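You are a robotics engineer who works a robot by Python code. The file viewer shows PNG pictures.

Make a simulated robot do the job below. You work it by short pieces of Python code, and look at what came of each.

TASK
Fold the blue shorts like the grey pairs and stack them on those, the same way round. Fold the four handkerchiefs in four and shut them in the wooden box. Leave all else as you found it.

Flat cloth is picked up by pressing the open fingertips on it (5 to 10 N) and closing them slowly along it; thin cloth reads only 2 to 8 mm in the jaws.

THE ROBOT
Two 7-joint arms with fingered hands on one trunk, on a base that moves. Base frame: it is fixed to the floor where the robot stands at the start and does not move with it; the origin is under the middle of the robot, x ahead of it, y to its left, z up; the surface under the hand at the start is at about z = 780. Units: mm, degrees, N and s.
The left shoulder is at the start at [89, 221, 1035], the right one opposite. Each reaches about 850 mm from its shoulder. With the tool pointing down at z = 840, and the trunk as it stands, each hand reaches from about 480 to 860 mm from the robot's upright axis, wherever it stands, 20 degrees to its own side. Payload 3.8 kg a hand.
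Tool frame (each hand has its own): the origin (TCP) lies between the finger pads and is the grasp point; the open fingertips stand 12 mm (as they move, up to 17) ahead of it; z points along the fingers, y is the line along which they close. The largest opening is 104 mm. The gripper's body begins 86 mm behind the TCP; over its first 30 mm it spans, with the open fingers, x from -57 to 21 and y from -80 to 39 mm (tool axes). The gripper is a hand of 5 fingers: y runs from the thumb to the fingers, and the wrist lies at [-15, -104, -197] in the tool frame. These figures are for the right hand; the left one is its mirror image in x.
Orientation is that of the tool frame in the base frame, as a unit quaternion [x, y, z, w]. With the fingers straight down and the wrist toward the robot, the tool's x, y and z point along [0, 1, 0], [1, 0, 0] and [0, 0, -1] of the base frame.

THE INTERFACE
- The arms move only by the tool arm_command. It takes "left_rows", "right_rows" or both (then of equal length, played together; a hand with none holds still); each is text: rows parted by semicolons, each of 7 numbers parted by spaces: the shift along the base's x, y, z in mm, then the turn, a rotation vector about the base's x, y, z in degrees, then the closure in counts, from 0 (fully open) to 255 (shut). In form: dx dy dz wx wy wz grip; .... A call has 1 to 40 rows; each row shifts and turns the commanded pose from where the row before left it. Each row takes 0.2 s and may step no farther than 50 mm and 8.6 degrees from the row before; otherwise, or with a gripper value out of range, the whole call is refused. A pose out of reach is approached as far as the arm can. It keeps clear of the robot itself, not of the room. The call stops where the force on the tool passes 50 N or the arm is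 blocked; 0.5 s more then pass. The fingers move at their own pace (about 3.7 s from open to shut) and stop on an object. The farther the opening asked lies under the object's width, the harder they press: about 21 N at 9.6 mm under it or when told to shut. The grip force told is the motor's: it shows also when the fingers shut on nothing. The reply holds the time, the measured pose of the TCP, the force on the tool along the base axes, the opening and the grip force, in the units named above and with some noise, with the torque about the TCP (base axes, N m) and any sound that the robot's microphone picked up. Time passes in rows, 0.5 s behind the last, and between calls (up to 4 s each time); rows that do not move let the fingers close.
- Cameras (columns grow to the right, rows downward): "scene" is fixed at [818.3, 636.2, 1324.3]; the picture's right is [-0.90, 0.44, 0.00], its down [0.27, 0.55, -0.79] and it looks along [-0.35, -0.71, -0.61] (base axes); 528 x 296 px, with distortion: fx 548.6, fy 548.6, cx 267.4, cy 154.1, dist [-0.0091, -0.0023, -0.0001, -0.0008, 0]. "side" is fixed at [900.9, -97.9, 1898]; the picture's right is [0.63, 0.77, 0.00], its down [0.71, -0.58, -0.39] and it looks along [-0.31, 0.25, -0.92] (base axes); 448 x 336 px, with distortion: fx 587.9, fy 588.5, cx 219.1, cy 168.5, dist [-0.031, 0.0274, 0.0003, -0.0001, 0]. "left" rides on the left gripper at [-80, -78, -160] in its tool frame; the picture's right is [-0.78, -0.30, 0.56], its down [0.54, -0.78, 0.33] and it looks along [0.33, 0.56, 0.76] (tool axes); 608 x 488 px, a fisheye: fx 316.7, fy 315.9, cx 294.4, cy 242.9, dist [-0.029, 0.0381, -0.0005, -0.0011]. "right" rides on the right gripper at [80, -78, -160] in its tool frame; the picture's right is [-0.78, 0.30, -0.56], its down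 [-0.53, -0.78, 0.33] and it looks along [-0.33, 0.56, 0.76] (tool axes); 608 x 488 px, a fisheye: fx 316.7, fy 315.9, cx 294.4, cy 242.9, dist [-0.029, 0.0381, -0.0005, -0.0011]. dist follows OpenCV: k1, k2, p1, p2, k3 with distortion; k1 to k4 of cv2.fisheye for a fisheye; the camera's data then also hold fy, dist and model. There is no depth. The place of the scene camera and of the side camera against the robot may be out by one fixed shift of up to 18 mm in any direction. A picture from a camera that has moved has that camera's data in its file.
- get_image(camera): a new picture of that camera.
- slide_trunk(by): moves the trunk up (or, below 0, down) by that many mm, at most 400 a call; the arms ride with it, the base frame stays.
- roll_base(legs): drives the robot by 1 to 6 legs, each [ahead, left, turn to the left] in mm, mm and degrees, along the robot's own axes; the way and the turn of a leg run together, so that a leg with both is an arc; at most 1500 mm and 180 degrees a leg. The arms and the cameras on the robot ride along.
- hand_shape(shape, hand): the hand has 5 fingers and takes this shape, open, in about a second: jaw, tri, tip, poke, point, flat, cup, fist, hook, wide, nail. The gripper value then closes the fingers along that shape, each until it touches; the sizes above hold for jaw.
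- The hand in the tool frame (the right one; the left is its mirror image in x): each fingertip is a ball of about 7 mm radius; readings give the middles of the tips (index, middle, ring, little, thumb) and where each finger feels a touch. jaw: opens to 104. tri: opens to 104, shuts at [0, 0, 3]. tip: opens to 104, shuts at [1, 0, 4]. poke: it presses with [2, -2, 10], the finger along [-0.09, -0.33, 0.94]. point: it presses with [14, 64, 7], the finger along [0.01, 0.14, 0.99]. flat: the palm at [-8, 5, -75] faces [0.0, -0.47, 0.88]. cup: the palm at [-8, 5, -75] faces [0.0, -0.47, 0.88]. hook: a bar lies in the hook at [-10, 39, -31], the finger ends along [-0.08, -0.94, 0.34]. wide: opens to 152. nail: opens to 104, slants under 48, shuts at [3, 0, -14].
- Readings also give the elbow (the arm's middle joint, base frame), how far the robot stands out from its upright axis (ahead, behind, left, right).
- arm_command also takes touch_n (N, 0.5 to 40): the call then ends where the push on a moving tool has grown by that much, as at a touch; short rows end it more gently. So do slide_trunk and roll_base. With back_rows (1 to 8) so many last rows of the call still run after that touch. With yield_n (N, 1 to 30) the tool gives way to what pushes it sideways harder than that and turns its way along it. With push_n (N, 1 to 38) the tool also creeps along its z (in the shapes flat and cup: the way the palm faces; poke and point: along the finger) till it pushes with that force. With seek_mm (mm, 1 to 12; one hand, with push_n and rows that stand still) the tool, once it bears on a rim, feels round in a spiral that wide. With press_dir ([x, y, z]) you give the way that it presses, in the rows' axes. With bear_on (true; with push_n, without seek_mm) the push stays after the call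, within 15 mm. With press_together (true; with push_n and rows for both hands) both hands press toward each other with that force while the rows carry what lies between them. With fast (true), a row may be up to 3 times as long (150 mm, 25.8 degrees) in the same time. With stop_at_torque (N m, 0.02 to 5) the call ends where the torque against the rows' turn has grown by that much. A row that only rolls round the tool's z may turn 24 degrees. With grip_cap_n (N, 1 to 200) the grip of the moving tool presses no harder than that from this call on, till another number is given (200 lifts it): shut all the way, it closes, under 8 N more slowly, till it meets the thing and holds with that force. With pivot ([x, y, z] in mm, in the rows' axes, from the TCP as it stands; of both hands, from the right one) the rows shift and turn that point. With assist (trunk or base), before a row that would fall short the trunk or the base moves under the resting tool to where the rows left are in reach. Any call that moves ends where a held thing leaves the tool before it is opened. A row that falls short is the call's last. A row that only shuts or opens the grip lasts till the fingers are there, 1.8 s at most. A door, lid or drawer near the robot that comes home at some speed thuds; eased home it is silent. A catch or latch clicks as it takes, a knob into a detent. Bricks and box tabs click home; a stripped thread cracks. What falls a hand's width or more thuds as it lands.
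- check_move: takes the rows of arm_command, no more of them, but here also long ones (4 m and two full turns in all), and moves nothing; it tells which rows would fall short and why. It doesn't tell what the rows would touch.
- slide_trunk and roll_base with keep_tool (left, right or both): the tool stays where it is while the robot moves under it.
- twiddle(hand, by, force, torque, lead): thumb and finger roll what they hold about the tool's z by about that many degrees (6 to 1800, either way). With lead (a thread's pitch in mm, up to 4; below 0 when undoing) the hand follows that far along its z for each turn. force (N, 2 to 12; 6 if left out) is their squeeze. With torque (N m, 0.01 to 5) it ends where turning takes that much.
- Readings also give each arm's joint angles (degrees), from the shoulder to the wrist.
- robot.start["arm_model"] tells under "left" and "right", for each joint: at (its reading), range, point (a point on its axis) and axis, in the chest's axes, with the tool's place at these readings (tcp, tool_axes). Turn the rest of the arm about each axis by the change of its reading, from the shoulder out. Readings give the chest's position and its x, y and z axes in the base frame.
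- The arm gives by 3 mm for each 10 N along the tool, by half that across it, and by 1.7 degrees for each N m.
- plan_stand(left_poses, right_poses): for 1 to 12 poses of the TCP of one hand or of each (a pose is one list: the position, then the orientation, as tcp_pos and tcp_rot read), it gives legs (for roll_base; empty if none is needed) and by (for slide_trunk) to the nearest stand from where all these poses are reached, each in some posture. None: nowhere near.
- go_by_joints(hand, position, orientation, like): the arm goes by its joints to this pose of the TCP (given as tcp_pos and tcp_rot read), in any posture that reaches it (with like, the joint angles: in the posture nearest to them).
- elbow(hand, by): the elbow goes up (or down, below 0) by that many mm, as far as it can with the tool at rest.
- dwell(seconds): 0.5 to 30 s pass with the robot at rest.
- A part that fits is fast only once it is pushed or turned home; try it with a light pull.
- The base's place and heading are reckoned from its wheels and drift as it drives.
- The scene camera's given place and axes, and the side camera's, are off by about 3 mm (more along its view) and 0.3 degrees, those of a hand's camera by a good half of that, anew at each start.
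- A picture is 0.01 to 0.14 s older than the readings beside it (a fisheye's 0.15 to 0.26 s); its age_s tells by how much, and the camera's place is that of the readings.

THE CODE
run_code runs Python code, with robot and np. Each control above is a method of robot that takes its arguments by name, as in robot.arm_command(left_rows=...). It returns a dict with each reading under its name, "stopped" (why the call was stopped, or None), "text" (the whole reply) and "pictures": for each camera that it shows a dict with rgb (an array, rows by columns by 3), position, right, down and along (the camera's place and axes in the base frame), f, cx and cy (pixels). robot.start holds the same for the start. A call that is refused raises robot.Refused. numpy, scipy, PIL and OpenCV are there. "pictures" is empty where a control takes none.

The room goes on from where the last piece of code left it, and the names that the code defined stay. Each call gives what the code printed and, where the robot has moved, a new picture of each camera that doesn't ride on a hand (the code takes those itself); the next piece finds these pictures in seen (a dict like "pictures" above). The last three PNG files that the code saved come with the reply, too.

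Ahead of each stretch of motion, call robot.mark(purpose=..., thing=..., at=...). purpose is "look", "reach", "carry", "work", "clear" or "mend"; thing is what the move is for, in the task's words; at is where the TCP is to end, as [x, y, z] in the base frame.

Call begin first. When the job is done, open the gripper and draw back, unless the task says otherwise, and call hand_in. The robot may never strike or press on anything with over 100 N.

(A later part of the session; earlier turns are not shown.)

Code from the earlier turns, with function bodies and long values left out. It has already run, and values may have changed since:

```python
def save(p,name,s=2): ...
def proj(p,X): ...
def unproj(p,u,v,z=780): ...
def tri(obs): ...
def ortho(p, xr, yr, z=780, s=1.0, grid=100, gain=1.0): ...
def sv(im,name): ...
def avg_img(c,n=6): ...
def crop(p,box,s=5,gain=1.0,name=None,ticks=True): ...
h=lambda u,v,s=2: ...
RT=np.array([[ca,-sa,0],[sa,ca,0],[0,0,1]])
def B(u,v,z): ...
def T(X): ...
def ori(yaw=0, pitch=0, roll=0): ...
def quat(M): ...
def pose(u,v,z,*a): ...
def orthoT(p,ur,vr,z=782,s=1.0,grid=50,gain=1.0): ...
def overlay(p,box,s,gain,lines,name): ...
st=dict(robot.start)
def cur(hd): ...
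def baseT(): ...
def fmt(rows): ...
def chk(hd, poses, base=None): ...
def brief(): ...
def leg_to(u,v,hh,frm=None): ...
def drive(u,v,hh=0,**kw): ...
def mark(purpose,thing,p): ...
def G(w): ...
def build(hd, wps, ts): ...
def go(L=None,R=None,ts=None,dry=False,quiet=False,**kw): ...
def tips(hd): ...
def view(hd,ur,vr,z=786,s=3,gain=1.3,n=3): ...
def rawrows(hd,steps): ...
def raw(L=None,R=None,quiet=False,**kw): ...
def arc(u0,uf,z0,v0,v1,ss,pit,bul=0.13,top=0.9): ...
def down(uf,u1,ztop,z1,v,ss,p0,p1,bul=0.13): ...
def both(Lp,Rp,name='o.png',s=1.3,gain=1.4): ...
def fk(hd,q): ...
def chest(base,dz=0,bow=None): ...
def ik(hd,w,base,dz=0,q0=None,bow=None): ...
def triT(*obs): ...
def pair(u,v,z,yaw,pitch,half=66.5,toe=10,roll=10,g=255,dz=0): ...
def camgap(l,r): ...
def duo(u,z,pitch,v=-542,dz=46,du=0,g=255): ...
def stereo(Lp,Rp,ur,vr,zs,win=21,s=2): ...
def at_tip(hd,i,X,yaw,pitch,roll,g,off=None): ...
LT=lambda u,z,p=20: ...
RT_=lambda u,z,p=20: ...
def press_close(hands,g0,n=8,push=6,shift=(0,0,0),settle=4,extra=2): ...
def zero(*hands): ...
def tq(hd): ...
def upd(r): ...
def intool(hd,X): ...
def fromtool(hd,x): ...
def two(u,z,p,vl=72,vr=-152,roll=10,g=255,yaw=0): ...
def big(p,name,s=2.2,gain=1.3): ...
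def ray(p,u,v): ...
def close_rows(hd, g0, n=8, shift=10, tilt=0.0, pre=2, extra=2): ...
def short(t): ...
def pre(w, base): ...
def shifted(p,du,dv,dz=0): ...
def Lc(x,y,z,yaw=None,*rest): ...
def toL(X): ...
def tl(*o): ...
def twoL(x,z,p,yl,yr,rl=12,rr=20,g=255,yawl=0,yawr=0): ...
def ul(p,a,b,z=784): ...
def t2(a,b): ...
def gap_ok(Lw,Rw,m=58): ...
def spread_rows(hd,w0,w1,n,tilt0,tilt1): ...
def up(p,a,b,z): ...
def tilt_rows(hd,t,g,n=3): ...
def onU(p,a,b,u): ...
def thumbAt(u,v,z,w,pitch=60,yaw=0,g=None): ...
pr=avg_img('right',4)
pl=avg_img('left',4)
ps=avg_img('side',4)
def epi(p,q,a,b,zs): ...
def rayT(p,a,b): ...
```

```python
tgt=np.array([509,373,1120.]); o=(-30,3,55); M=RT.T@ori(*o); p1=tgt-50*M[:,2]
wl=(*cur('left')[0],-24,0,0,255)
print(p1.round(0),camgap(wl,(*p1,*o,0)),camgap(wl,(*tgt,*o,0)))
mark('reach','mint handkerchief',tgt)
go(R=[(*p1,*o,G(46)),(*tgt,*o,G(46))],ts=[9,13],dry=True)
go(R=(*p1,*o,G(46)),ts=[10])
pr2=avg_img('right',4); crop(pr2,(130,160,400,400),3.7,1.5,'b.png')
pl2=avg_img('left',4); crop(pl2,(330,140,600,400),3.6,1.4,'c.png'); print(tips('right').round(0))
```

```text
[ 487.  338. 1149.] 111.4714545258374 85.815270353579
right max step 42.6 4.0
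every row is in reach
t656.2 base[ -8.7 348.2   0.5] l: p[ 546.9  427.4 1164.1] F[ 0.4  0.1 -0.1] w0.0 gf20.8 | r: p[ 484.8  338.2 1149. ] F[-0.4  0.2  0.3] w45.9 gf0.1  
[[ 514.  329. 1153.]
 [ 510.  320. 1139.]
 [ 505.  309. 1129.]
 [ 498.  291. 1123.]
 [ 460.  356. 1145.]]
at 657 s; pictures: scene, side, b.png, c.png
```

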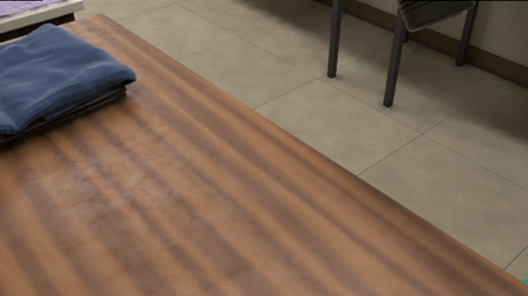

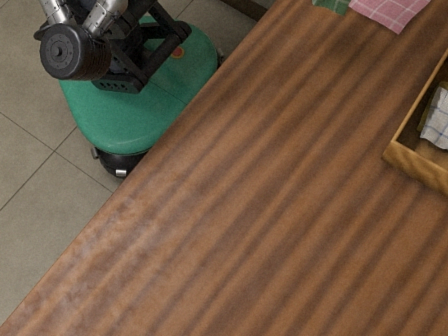

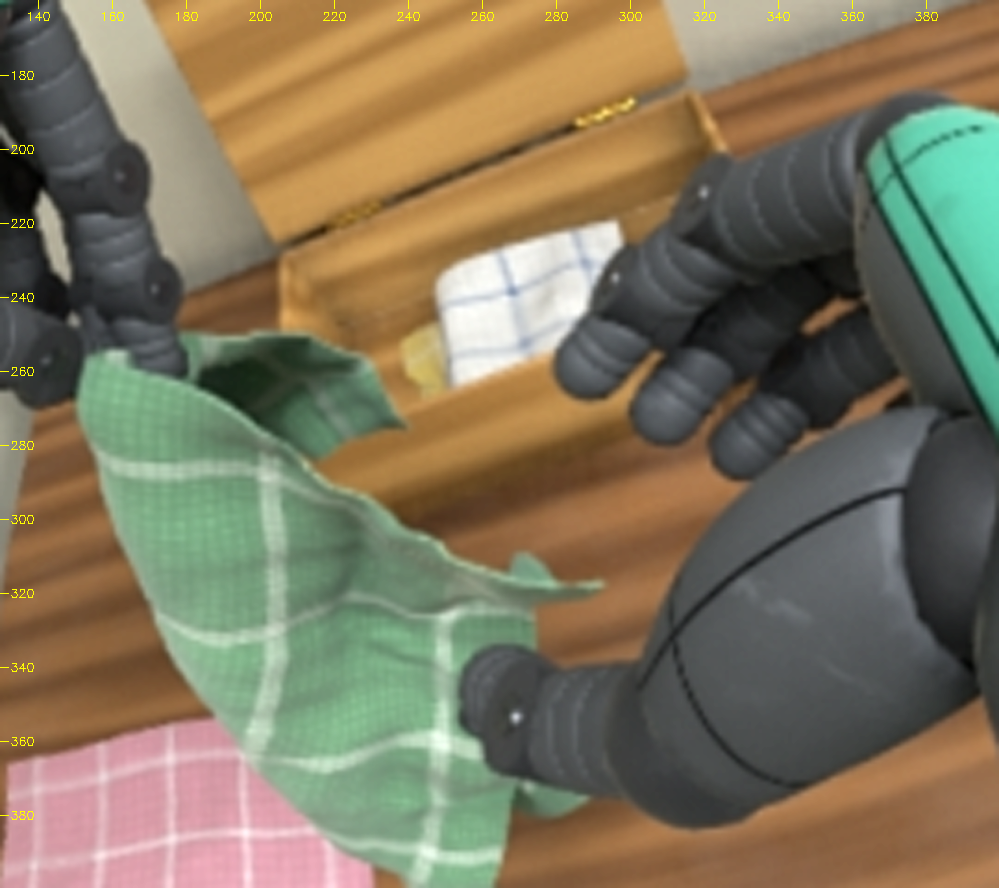

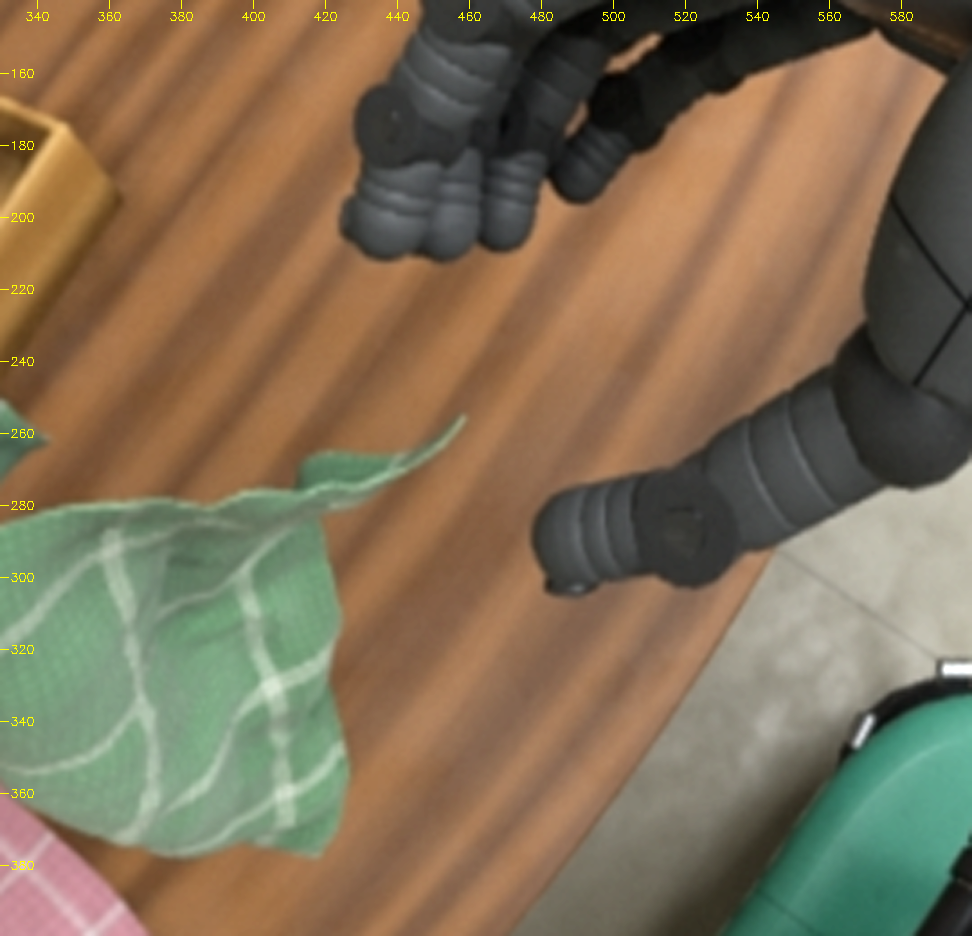

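```python
print(triT((pl2,459,255.5),(pr2,292,318),(pr,10,183)), triT((pr2,292,318),(pr,10,183)))
print([np.ravel(proj(pl2,B(*t))).round(0) for t in tips('right')])
go(R=(507,372,1120,*o,G(46)),ts=[4])
pr3=avg_img('right',3); crop(pr3,(180,180,400,400),4.4,1.5,'b.png')
pl3=avg_img('left',3); crop(pl3,(330,170,540,380),4.4,1.4,'c.png')
```

```text
(array([ 493.2,  344.2, 1119.8]), array([0.4, 0.8, 1.2])) (array([ 492.9,  344.1, 1119.8]), array([1., 1.]))
[array([438., 202.]), array([454., 203.]), array([471., 200.]), array([491., 187.]), array([493., 289.])]
t658.6 base[ -8.7 348.2   0.5] l: p[ 547.   427.2 1164.3] F[ 0.7 -0.1 -0.1] w0.0 gf20.9 | r: p[ 507.6  372.7 1121.9] F[-0.4  0.2  0.3] w45.9 gf0.0
at 659 s; pictures: scene, side, b.png, c.png
```

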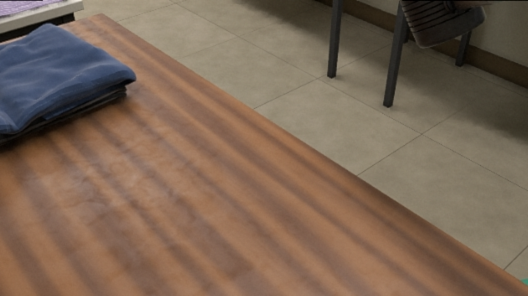

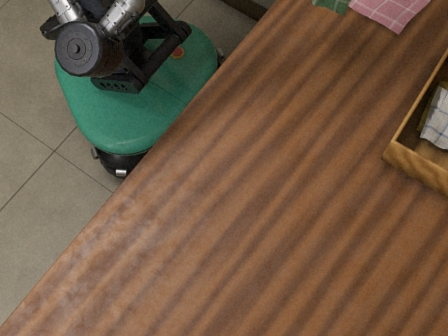

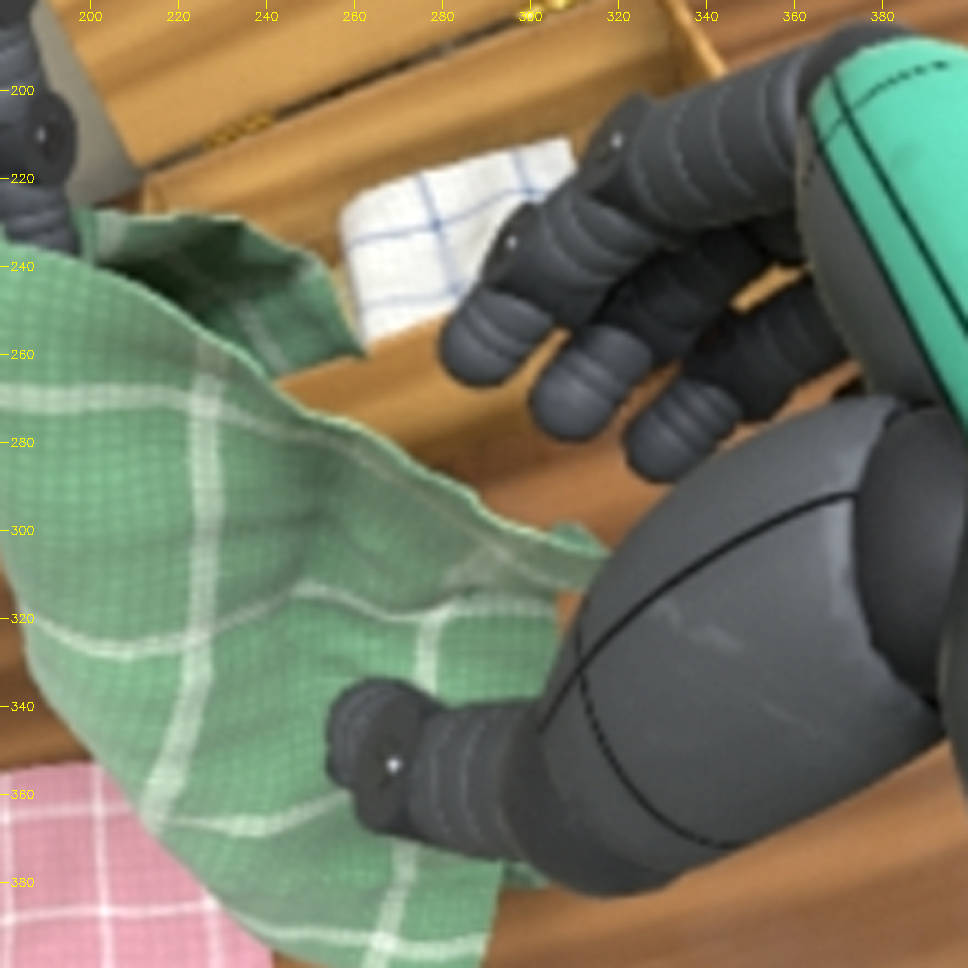

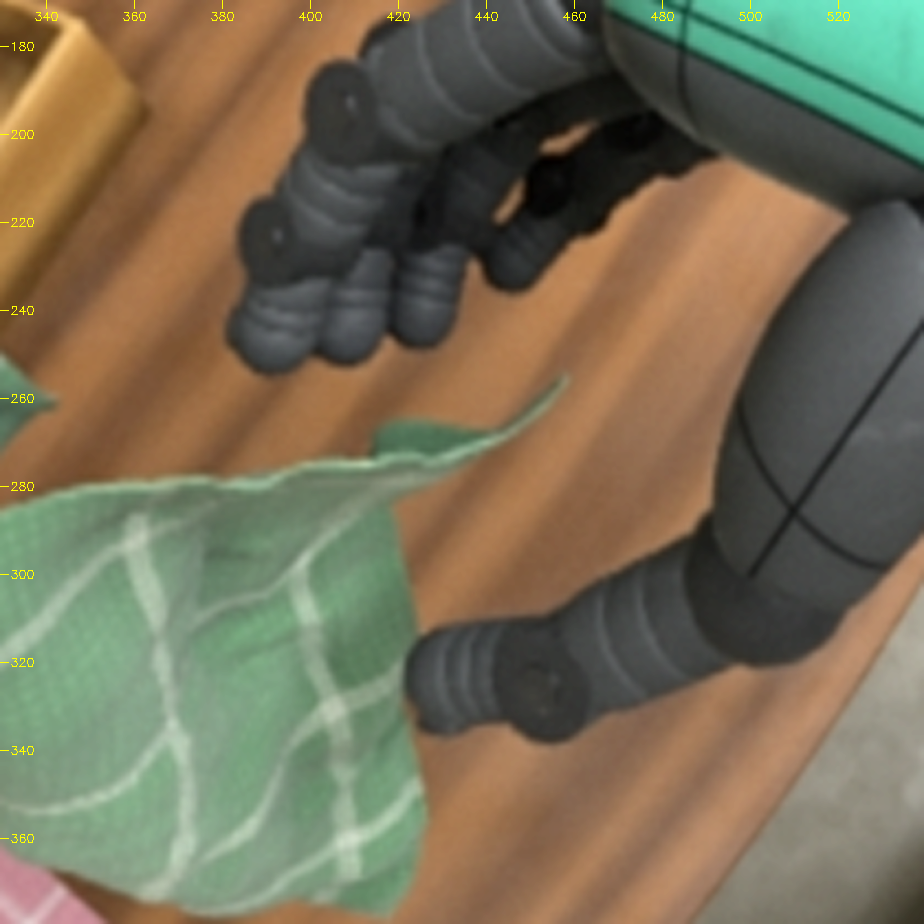

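```python
mark('work','mint handkerchief',(508,372,1118))
go(R=[(508,372,1118,*o,255)]*2,ts=[9,11])
pr3=avg_img('right',3); crop(pr3,(180,180,400,400),4.4,1.5,'b.png')
pl3=avg_img('left',3); crop(pl3,(330,170,540,380),4.4,1.4,'c.png')
Lw=[(540,420,1205,-24,0,0,255),(545,430,1212,-24,0,-3,G(30)),(545,490,1200,-15,0,-25,G(45)),(535,505,1080,-5,0,-50,G(45)),(525,480,965,-5,0,-62,G(45))]
Rw=[(508,368,1168,-30,3,52,255),(508,362,1175,-28,3,48,255),(525,320,1178,-15,0,30,255),(540,285,1178,0,0,12,255),(540,285,1178,0,0,12,255)]
print([round(camgap(l,r)) for l,r in zip(Lw,Rw)])
go(L=Lw,R=Rw,ts=[4,9,15,22,28],dry=True)
```

```text
t663.7 base[ -8.7 348.2   0.5] l: p[ 547.   427.2 1164.2] F[ 0.7 -0.3  0. ] w0.0 gf20.9 | r: p[ 507.9  372.1 1117.3] F[-0.4  0.1  0.4] w3.8 gf21.0  
[67, 78, 178, 274, 354]
left max step 21.7 4.0
right max step 17.4 3.7
every row is in reach
at 665 s; pictures: scene, side, b.png, c.png
```

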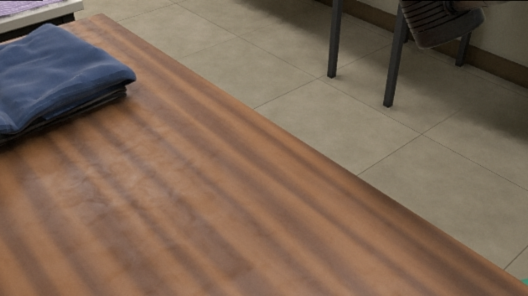

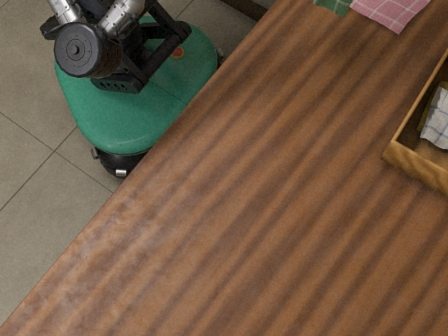

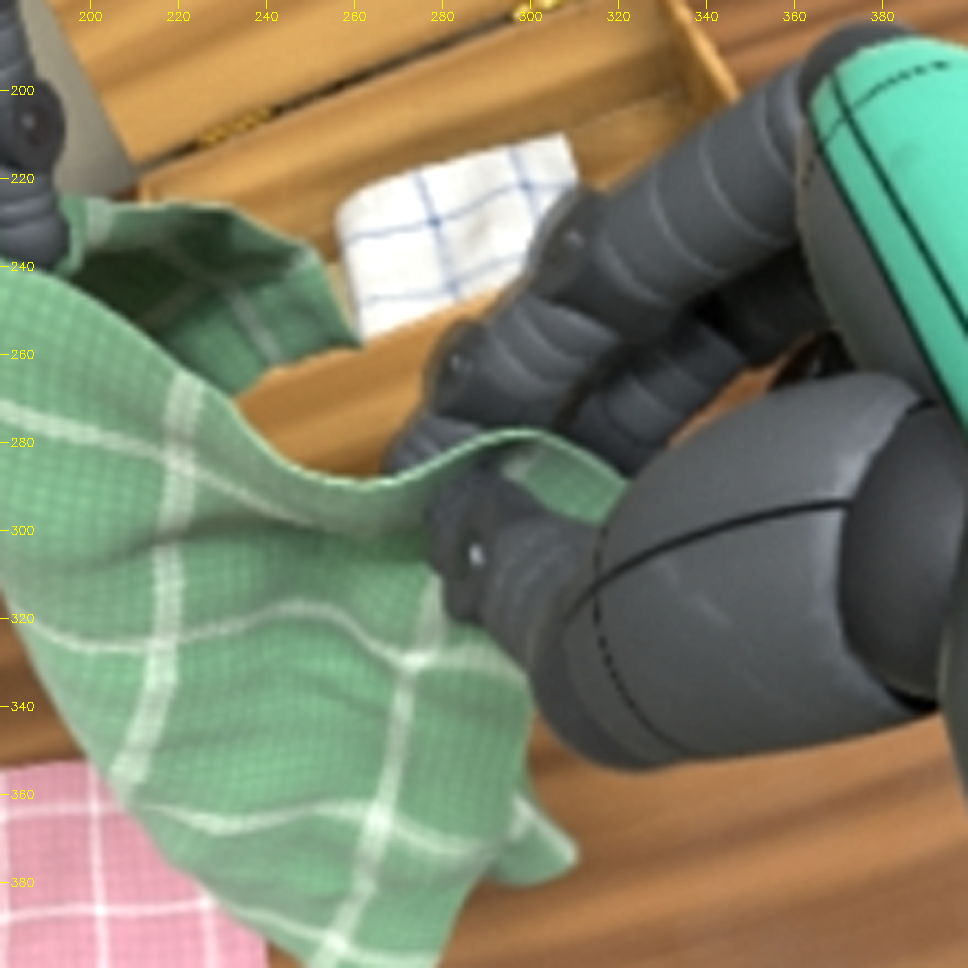

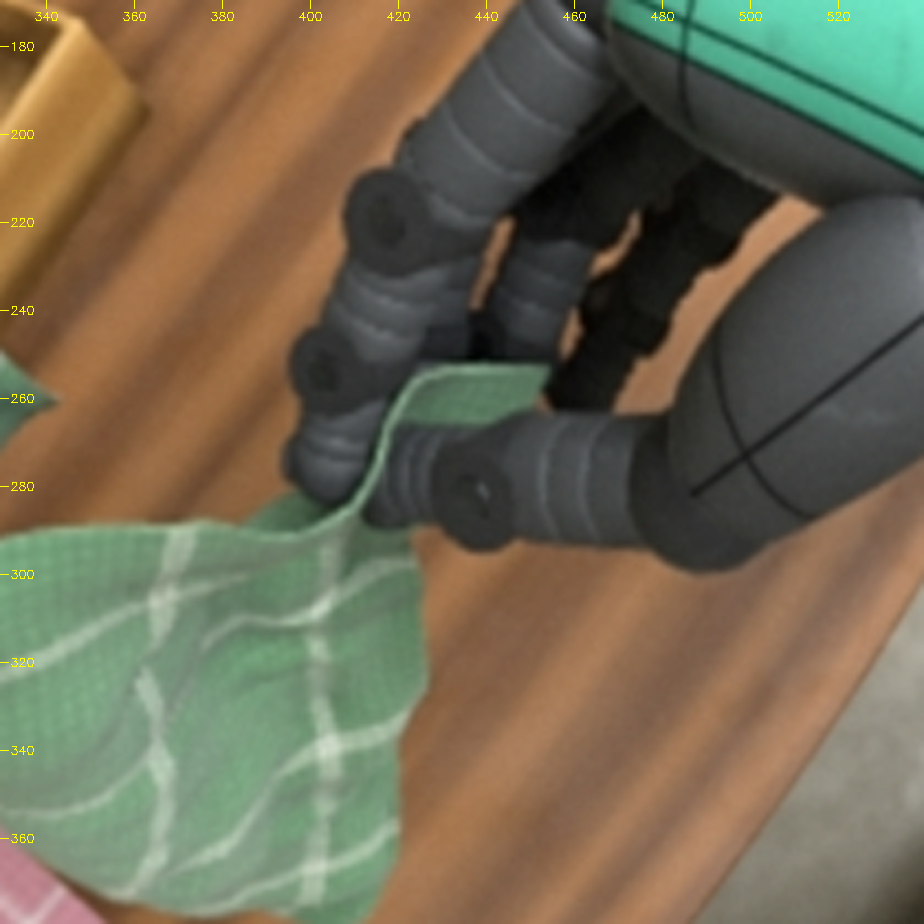

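```python
Lw[0]=(547,428,1210,-24,0,0,255); Lw[1]=(549,436,1215,-24,0,-3,G(30))
print([round(camgap(l,r)) for l,r in zip(Lw,Rw)])
mark('reach','mint handkerchief',Lw[-1])
go(L=Lw,R=Rw,ts=[4,9,15,22,28]); print(T(st['left_elbow']),T(st['right_elbow']))
```

```text
[78, 86, 178, 274, 354]
t671.1 base[ -8.7 348.2   0.5] l: p[525.3 480.5 964.5] F[-1.6 -2.5 -0.4] w43.7 gf0.0 | r: p[ 540.4  284.5 1178. ] F[-0.2  0.3  0.3] w2.4 gf21.5  
[ 169.5  837.3 1141.9] [ 317.7   13.2 1151. ]
at 671 s; pictures: scene, side
```

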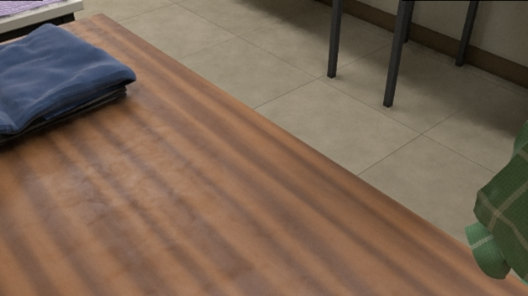

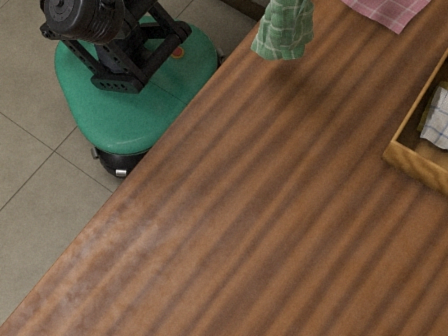

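```python
pl=avg_img('left',4); big(pl,'c.png',1.8,1.4)
pr=avg_img('right',4); big(pr,'b.png',1.8,1.3)
ps=avg_img('side',4); crop(ps,(170,0,370,130),5,1.2,'a.png'); print(T(pr['position']),T(pl['position']))
```

```text
[ 464.3  330.9 1352.1] [ 454.7  590.3 1110.7]
at 671 s; pictures: c.png, b.png, a.png
```

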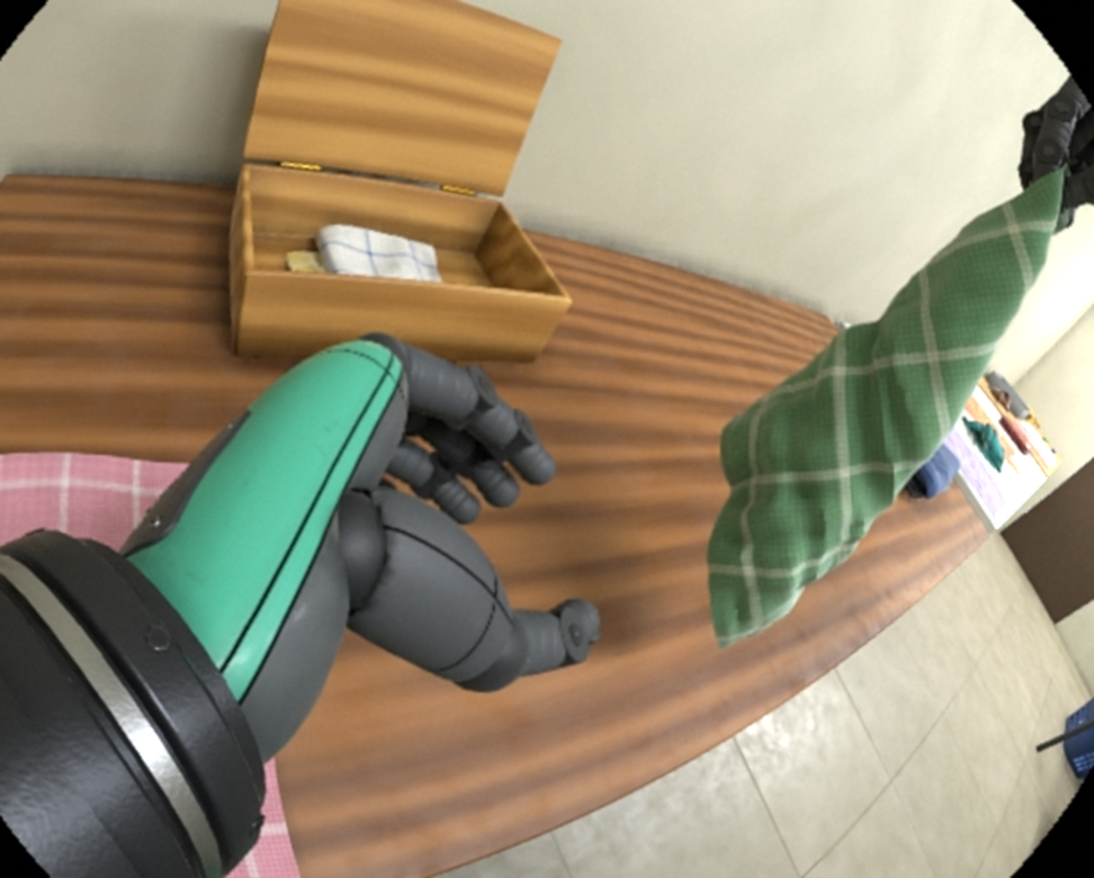

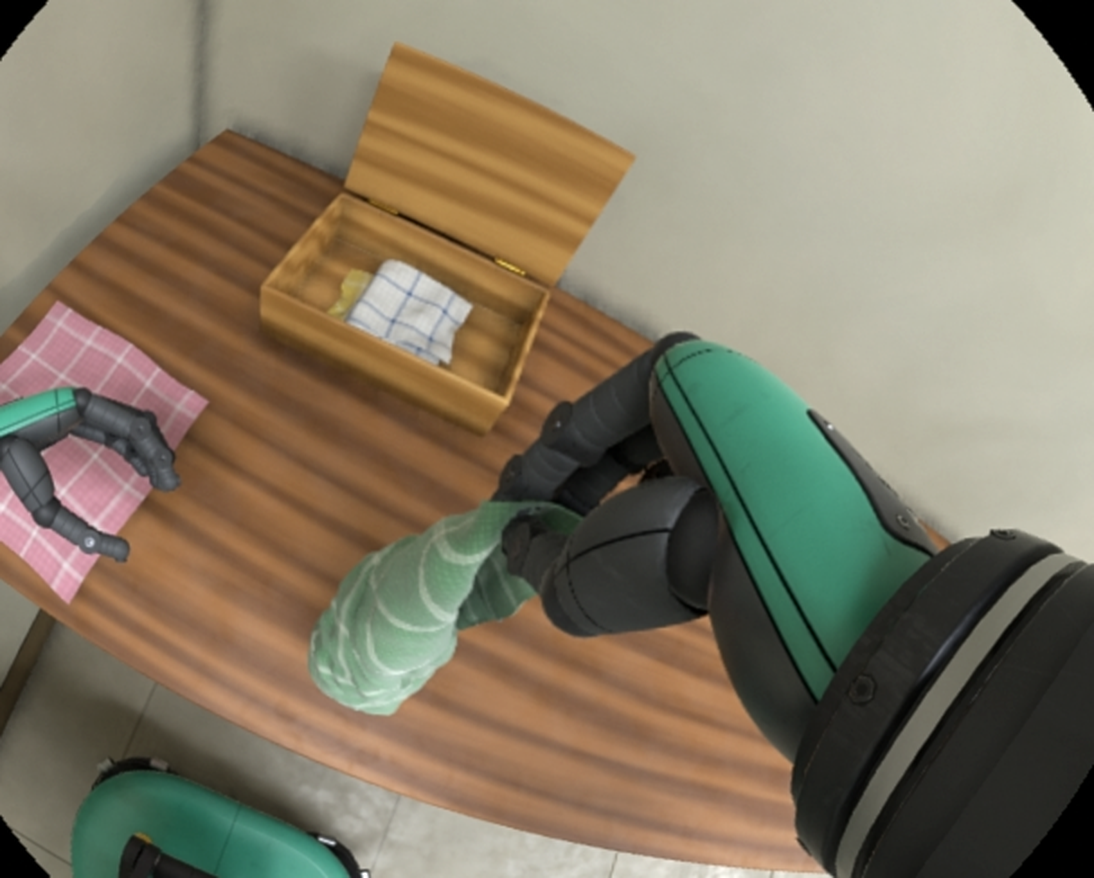

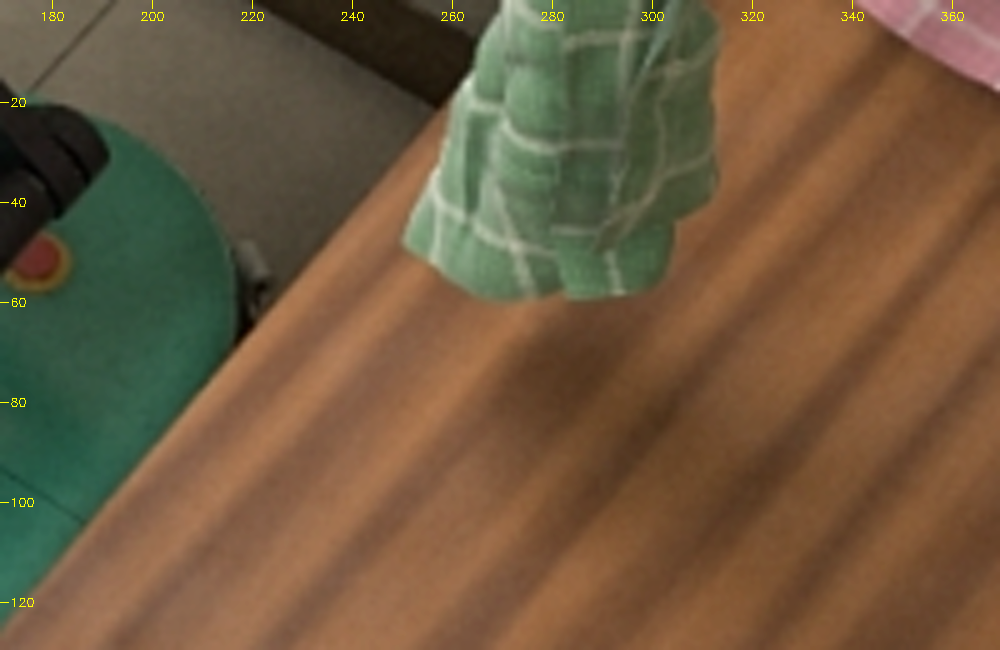

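```python
pc=avg_img('scene',4)
crop(pl,(380,150,560,370),4.6,1.8,'c.png'); crop(pc,(440,110,528,296),5.5,1.4,'a.png'); crop(pr,(160,260,320,410),6,1.3,'b.png')
```

```text
at 671 s; pictures: c.png, a.png, b.png
```

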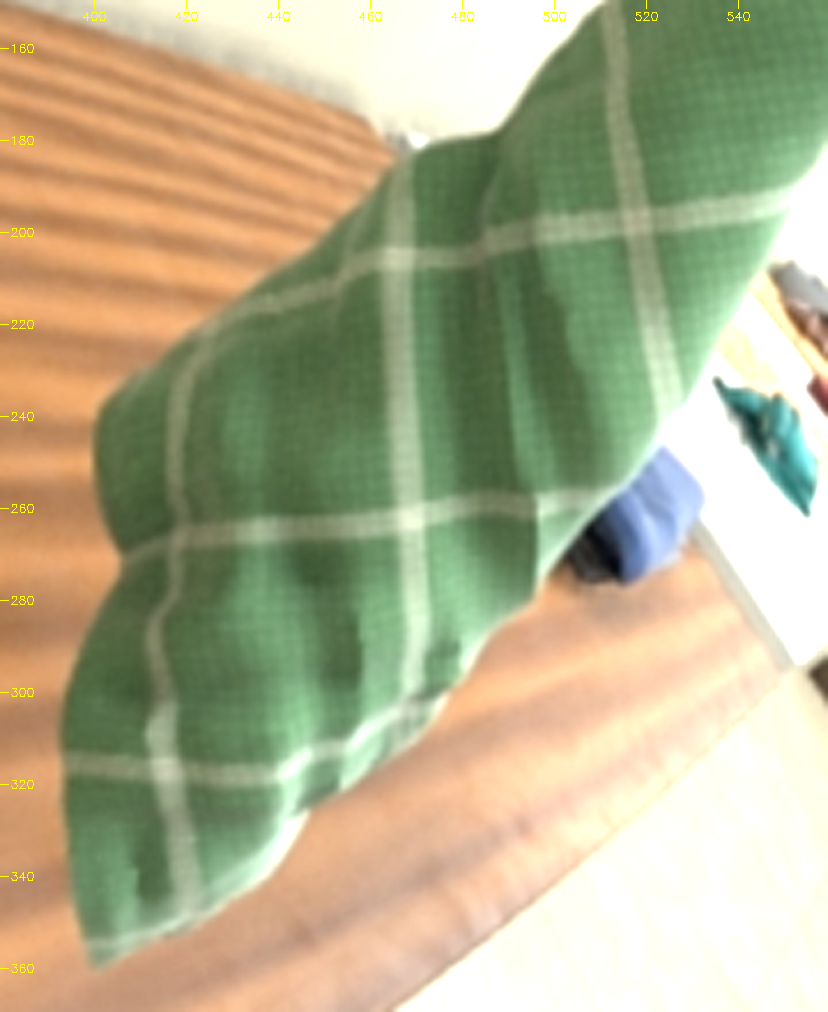

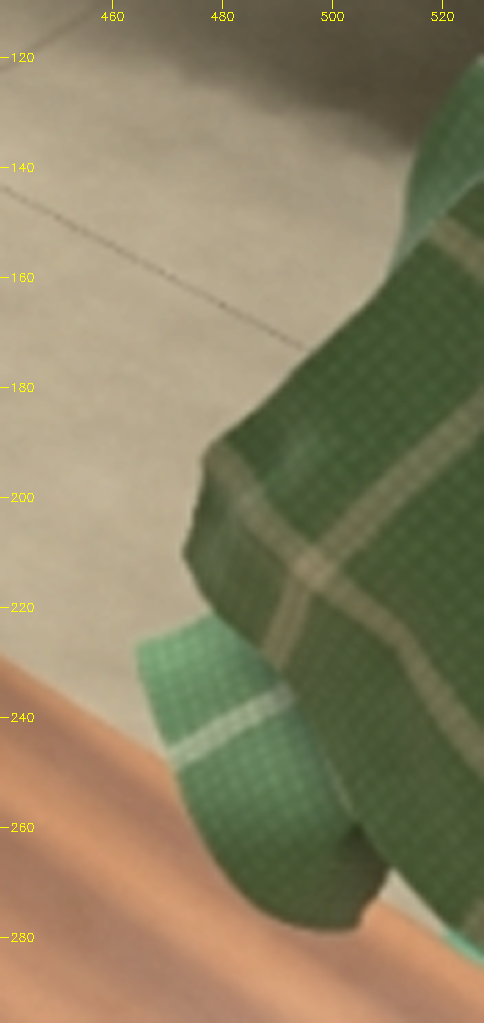

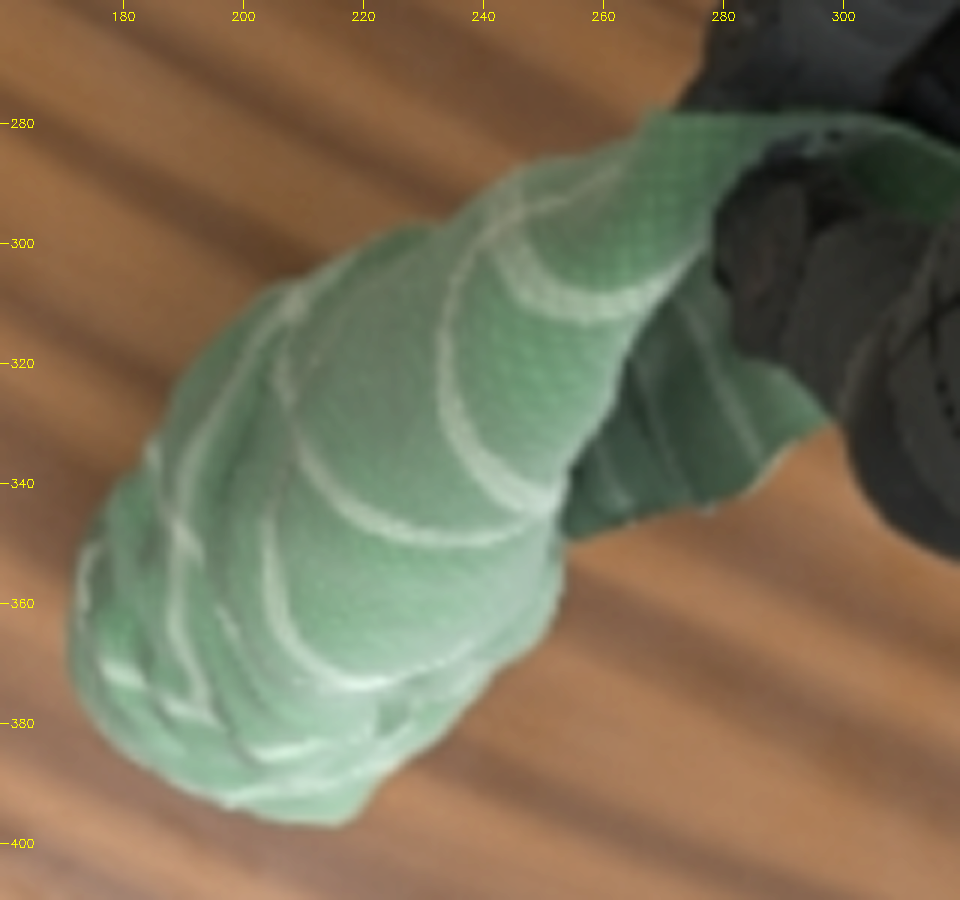

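```python
# the fixed cameras' shift now: box corner and pink corner seen by both
print('side box corner',T(unproj(ps,389.5,140.5,864)).round(0),' left cam',T(unproj(pl,571/1.8,301/1.8,864)).round(0),' right cam',T(unproj(pr,512/1.8,400/1.8,864)).round(0))
print('side pink corner',T(unproj(ps,399,34,783)).round(0),' right cam',T(unproj(pr,208/1.8,402/1.8,783)).round(0))
PS=shifted(ps,-6,-24); PC=shifted(pc,-6,-24)
for n,(a,b) in dict(tip=(473,211),cross=(496,213),upper=(478,190),lower=(490,230),nxt=(518,151),tip2=(465,228)).items():
    o,d=rayT(PC,a,b); out=[]
    for t in (520,550,580,610,640):
        X=o+d*t; out.append((X.round(0).tolist(),'L',np.ravel(proj(pl,B(*X))).round(0).tolist(),'S',np.ravel(proj(PS,B(*X))).round(0).tolist(),'R',np.ravel(proj(pr,B(*X))).round(0).tolist()))
    print(n); [print('  ',*r) for r in out]
crop(ps,(240,0,330,70),11,1.3,'a.png')
```

```text
side box corner [820. 282. 864.]  left cam [815. 256. 864.]  right cam [829. 257. 864.]
side pink corner [701. 581. 783.]  right cam [698. 559. 783.]
tip
   [579.0, 240.0, 987.0] L [455.0, 222.0] S [291.0, 51.0] R [271.0, 332.0]
   [557.0, 231.0, 967.0] L [458.0, 246.0] S [278.0, 54.0] R [267.0, 352.0]
   [536.0, 223.0, 948.0] L [459.0, 268.0] S [265.0, 58.0] R [263.0, 371.0]
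   [515.0, 215.0, 928.0] L [460.0, 290.0] S [253.0, 61.0] R [259.0, 388.0]
   [494.0, 206.0, 909.0] L [461.0, 311.0] S [242.0, 64.0] R [256.0, 403.0]
cross
   [570.0, 256.0, 990.0] L [456.0, 225.0] S [292.0, 42.0] R [257.0, 333.0]
   [548.0, 249.0, 971.0] L [458.0, 250.0] S [279.0, 45.0] R [253.0, 354.0]
   [526.0, 241.0, 952.0] L [460.0, 275.0] S [266.0, 47.0] R [248.0, 372.0]
   [504.0, 234.0, 932.0] L [461.0, 298.0] S [254.0, 50.0] R [244.0, 390.0]
   [483.0, 226.0, 913.0] L [461.0, 319.0] S [243.0, 53.0] R [241.0, 406.0]
upper
   [568.0, 234.0, 1001.0] L [471.0, 220.0] S [285.0, 45.0] R [276.0, 340.0]
   [546.0, 225.0, 983.0] L [473.0, 245.0] S [272.0, 49.0] R [272.0, 361.0]
   [524.0, 217.0, 964.0] L [475.0, 268.0] S [259.0, 52.0] R [268.0, 380.0]
   [502.0, 208.0, 945.0] L [477.0, 290.0] S [246.0, 55.0] R [264.0, 398.0]
   [481.0, 199.0, 927.0] L [478.0, 311.0] S [234.0, 58.0] R [261.0, 414.0]
lower
   [579.0, 259.0, 978.0] L [443.0, 226.0] S [296.0, 47.0] R [255.0, 327.0]
   [558.0, 252.0, 958.0] L [445.0, 250.0] S [284.0, 50.0] R [250.0, 346.0]
   [537.0, 245.0, 938.0] L [446.0, 274.0] S [272.0, 53.0] R [246.0, 365.0]
   [516.0, 238.0, 918.0] L [447.0, 297.0] S [260.0, 56.0] R [242.0, 381.0]
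   [495.0, 230.0, 898.0] L [447.0, 318.0] S [248.0, 59.0] R [239.0, 397.0]
nxt
   [537.0, 245.0, 1036.0] L [504.0, 220.0] S [276.0, 22.0] R [269.0, 357.0]
   [514.0, 237.0, 1019.0] L [508.0, 247.0] S [262.0, 24.0] R [264.0, 381.0]
   [490.0, 229.0, 1002.0] L [511.0, 273.0] S [249.0, 26.0] R [260.0, 403.0]
   [466.0, 221.0, 986.0] L [513.0, 297.0] S [235.0, 29.0] R [255.0, 423.0]
   [443.0, 212.0, 969.0] L [515.0, 320.0] S [223.0, 31.0] R [252.0, 441.0]
tip2
   [590.0, 242.0, 974.0] L [443.0, 222.0] S [296.0, 57.0] R [269.0, 326.0]
   [569.0, 234.0, 954.0] L [445.0, 245.0] S [283.0, 61.0] R [265.0, 345.0]
   [548.0, 225.0, 934.0] L [446.0, 267.0] S [271.0, 64.0] R [261.0, 363.0]
   [528.0, 217.0, 914.0] L [447.0, 289.0] S [259.0, 67.0] R [257.0, 379.0]
   [507.0, 209.0, 893.0] L [447.0, 309.0] S [247.0, 71.0] R [254.0, 394.0]
at 671 s; pictures: a.png
```

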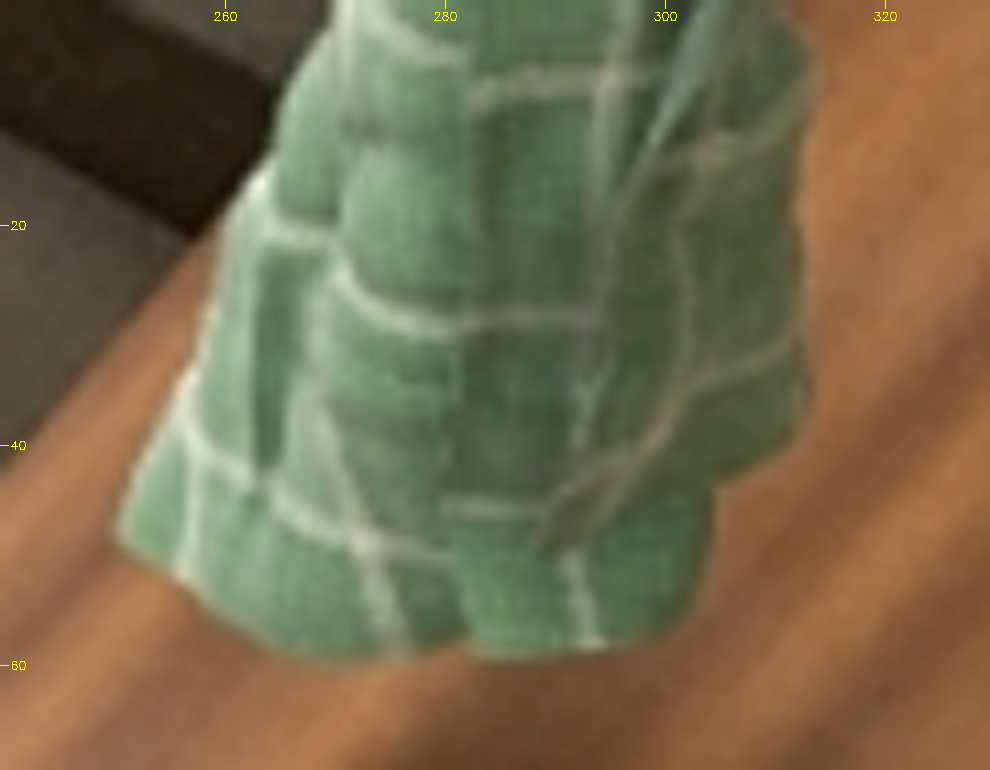

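```python
print('C5',triT((pl,400,360),(PS,250,48)))
Rw=[(620,330,1150,35,0,12,255),(615,315,1110,45,3,12,255),(560,255,1030,45,8,14,255),(495,190,945,45,14,16,255),(445,140,868,45,20,18,255),(428,123,842,45,22,18,255)]
l0=(525,482,965,-5,0,-62,G(45))
Lw=[l0,l0,(540,470,965,-15,0,-50,G(40)),(565,420,950,-30,0,-30,G(34)),(580,350,925,-42,0,-10,G(28)),(585,320,910,-45,0,0,G(26))]
print([round(camgap(l,r)) for l,r in zip(Lw,Rw)])
go(L=Lw,R=Rw,ts=[8,11,16,21,26,30],dry=True)
```

```text
C5 (array([470.4, 285.6, 846. ]), array([6.9, 6.9]))
[351, 356, 355, 359, 350, 332]
left max step 16.8 5.0
right max step 25.9 4.4
left hand would fall short: row 25, 26, 27, 28, 29, 30 (row 25: joint 1, 2 at its end (1 is at the shoulder); short by 8.0 mm and 2.0 degrees; another posture of the arm reaches the last pose; with assist the robot looks for a place from which the rows are in reach)
at 671 s; pictures: scene, side
```

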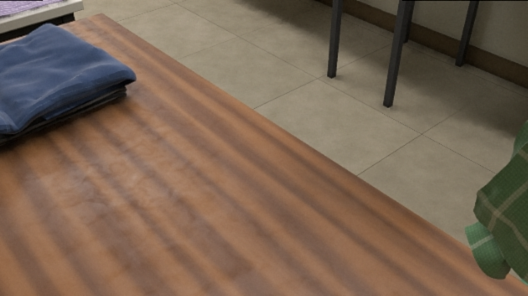

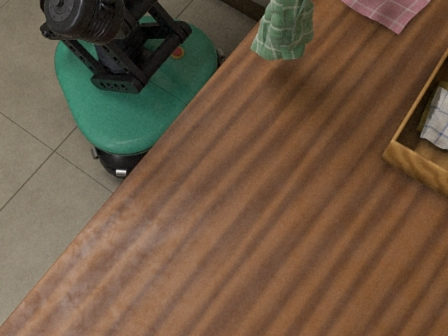

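```python
print(st['left_joint angles'] if 'left_joint angles' in st else [k for k in st if 'joint' in k])
mark('work','mint handkerchief',Rw[-1])
Rw=[(640,345,1165,38,0,12,255),(625,325,1108,45,3,12,255),(565,260,1030,45,8,14,255),(500,195,945,45,14,16,255),(452,147,872,45,20,18,255),(437,132,848,45,22,18,255)]
go(R=Rw,ts=[8,12,17,22,27,30])
ps=avg_img('side',4); PS=shifted(ps,-6,-24); sv(orthoT(PS,(400,720),(100,440),786,3,grid=20,gain=1.2),'a.png')
pl=avg_img('left',4); big(pl,'c.png',1.8,1.4)
pr=avg_img('right',4); big(pr,'b.png',1.8,1.3)
```

```text
[-67.5, 110.0, 60.9, 108.7, 160.3, -16.5, -5.0]
t677.8 base[ -8.7 348.2   0.5] l: p[524.9 480.3 964.5] F[-1.5 -2.  -0.3] w43.7 gf0.0 | r: p[436.4 132.  848.2] F[-0.3  0.2  0.5] w1.6 gf21.3
at 678 s; pictures: scene, side, a.png, c.png, b.png
```

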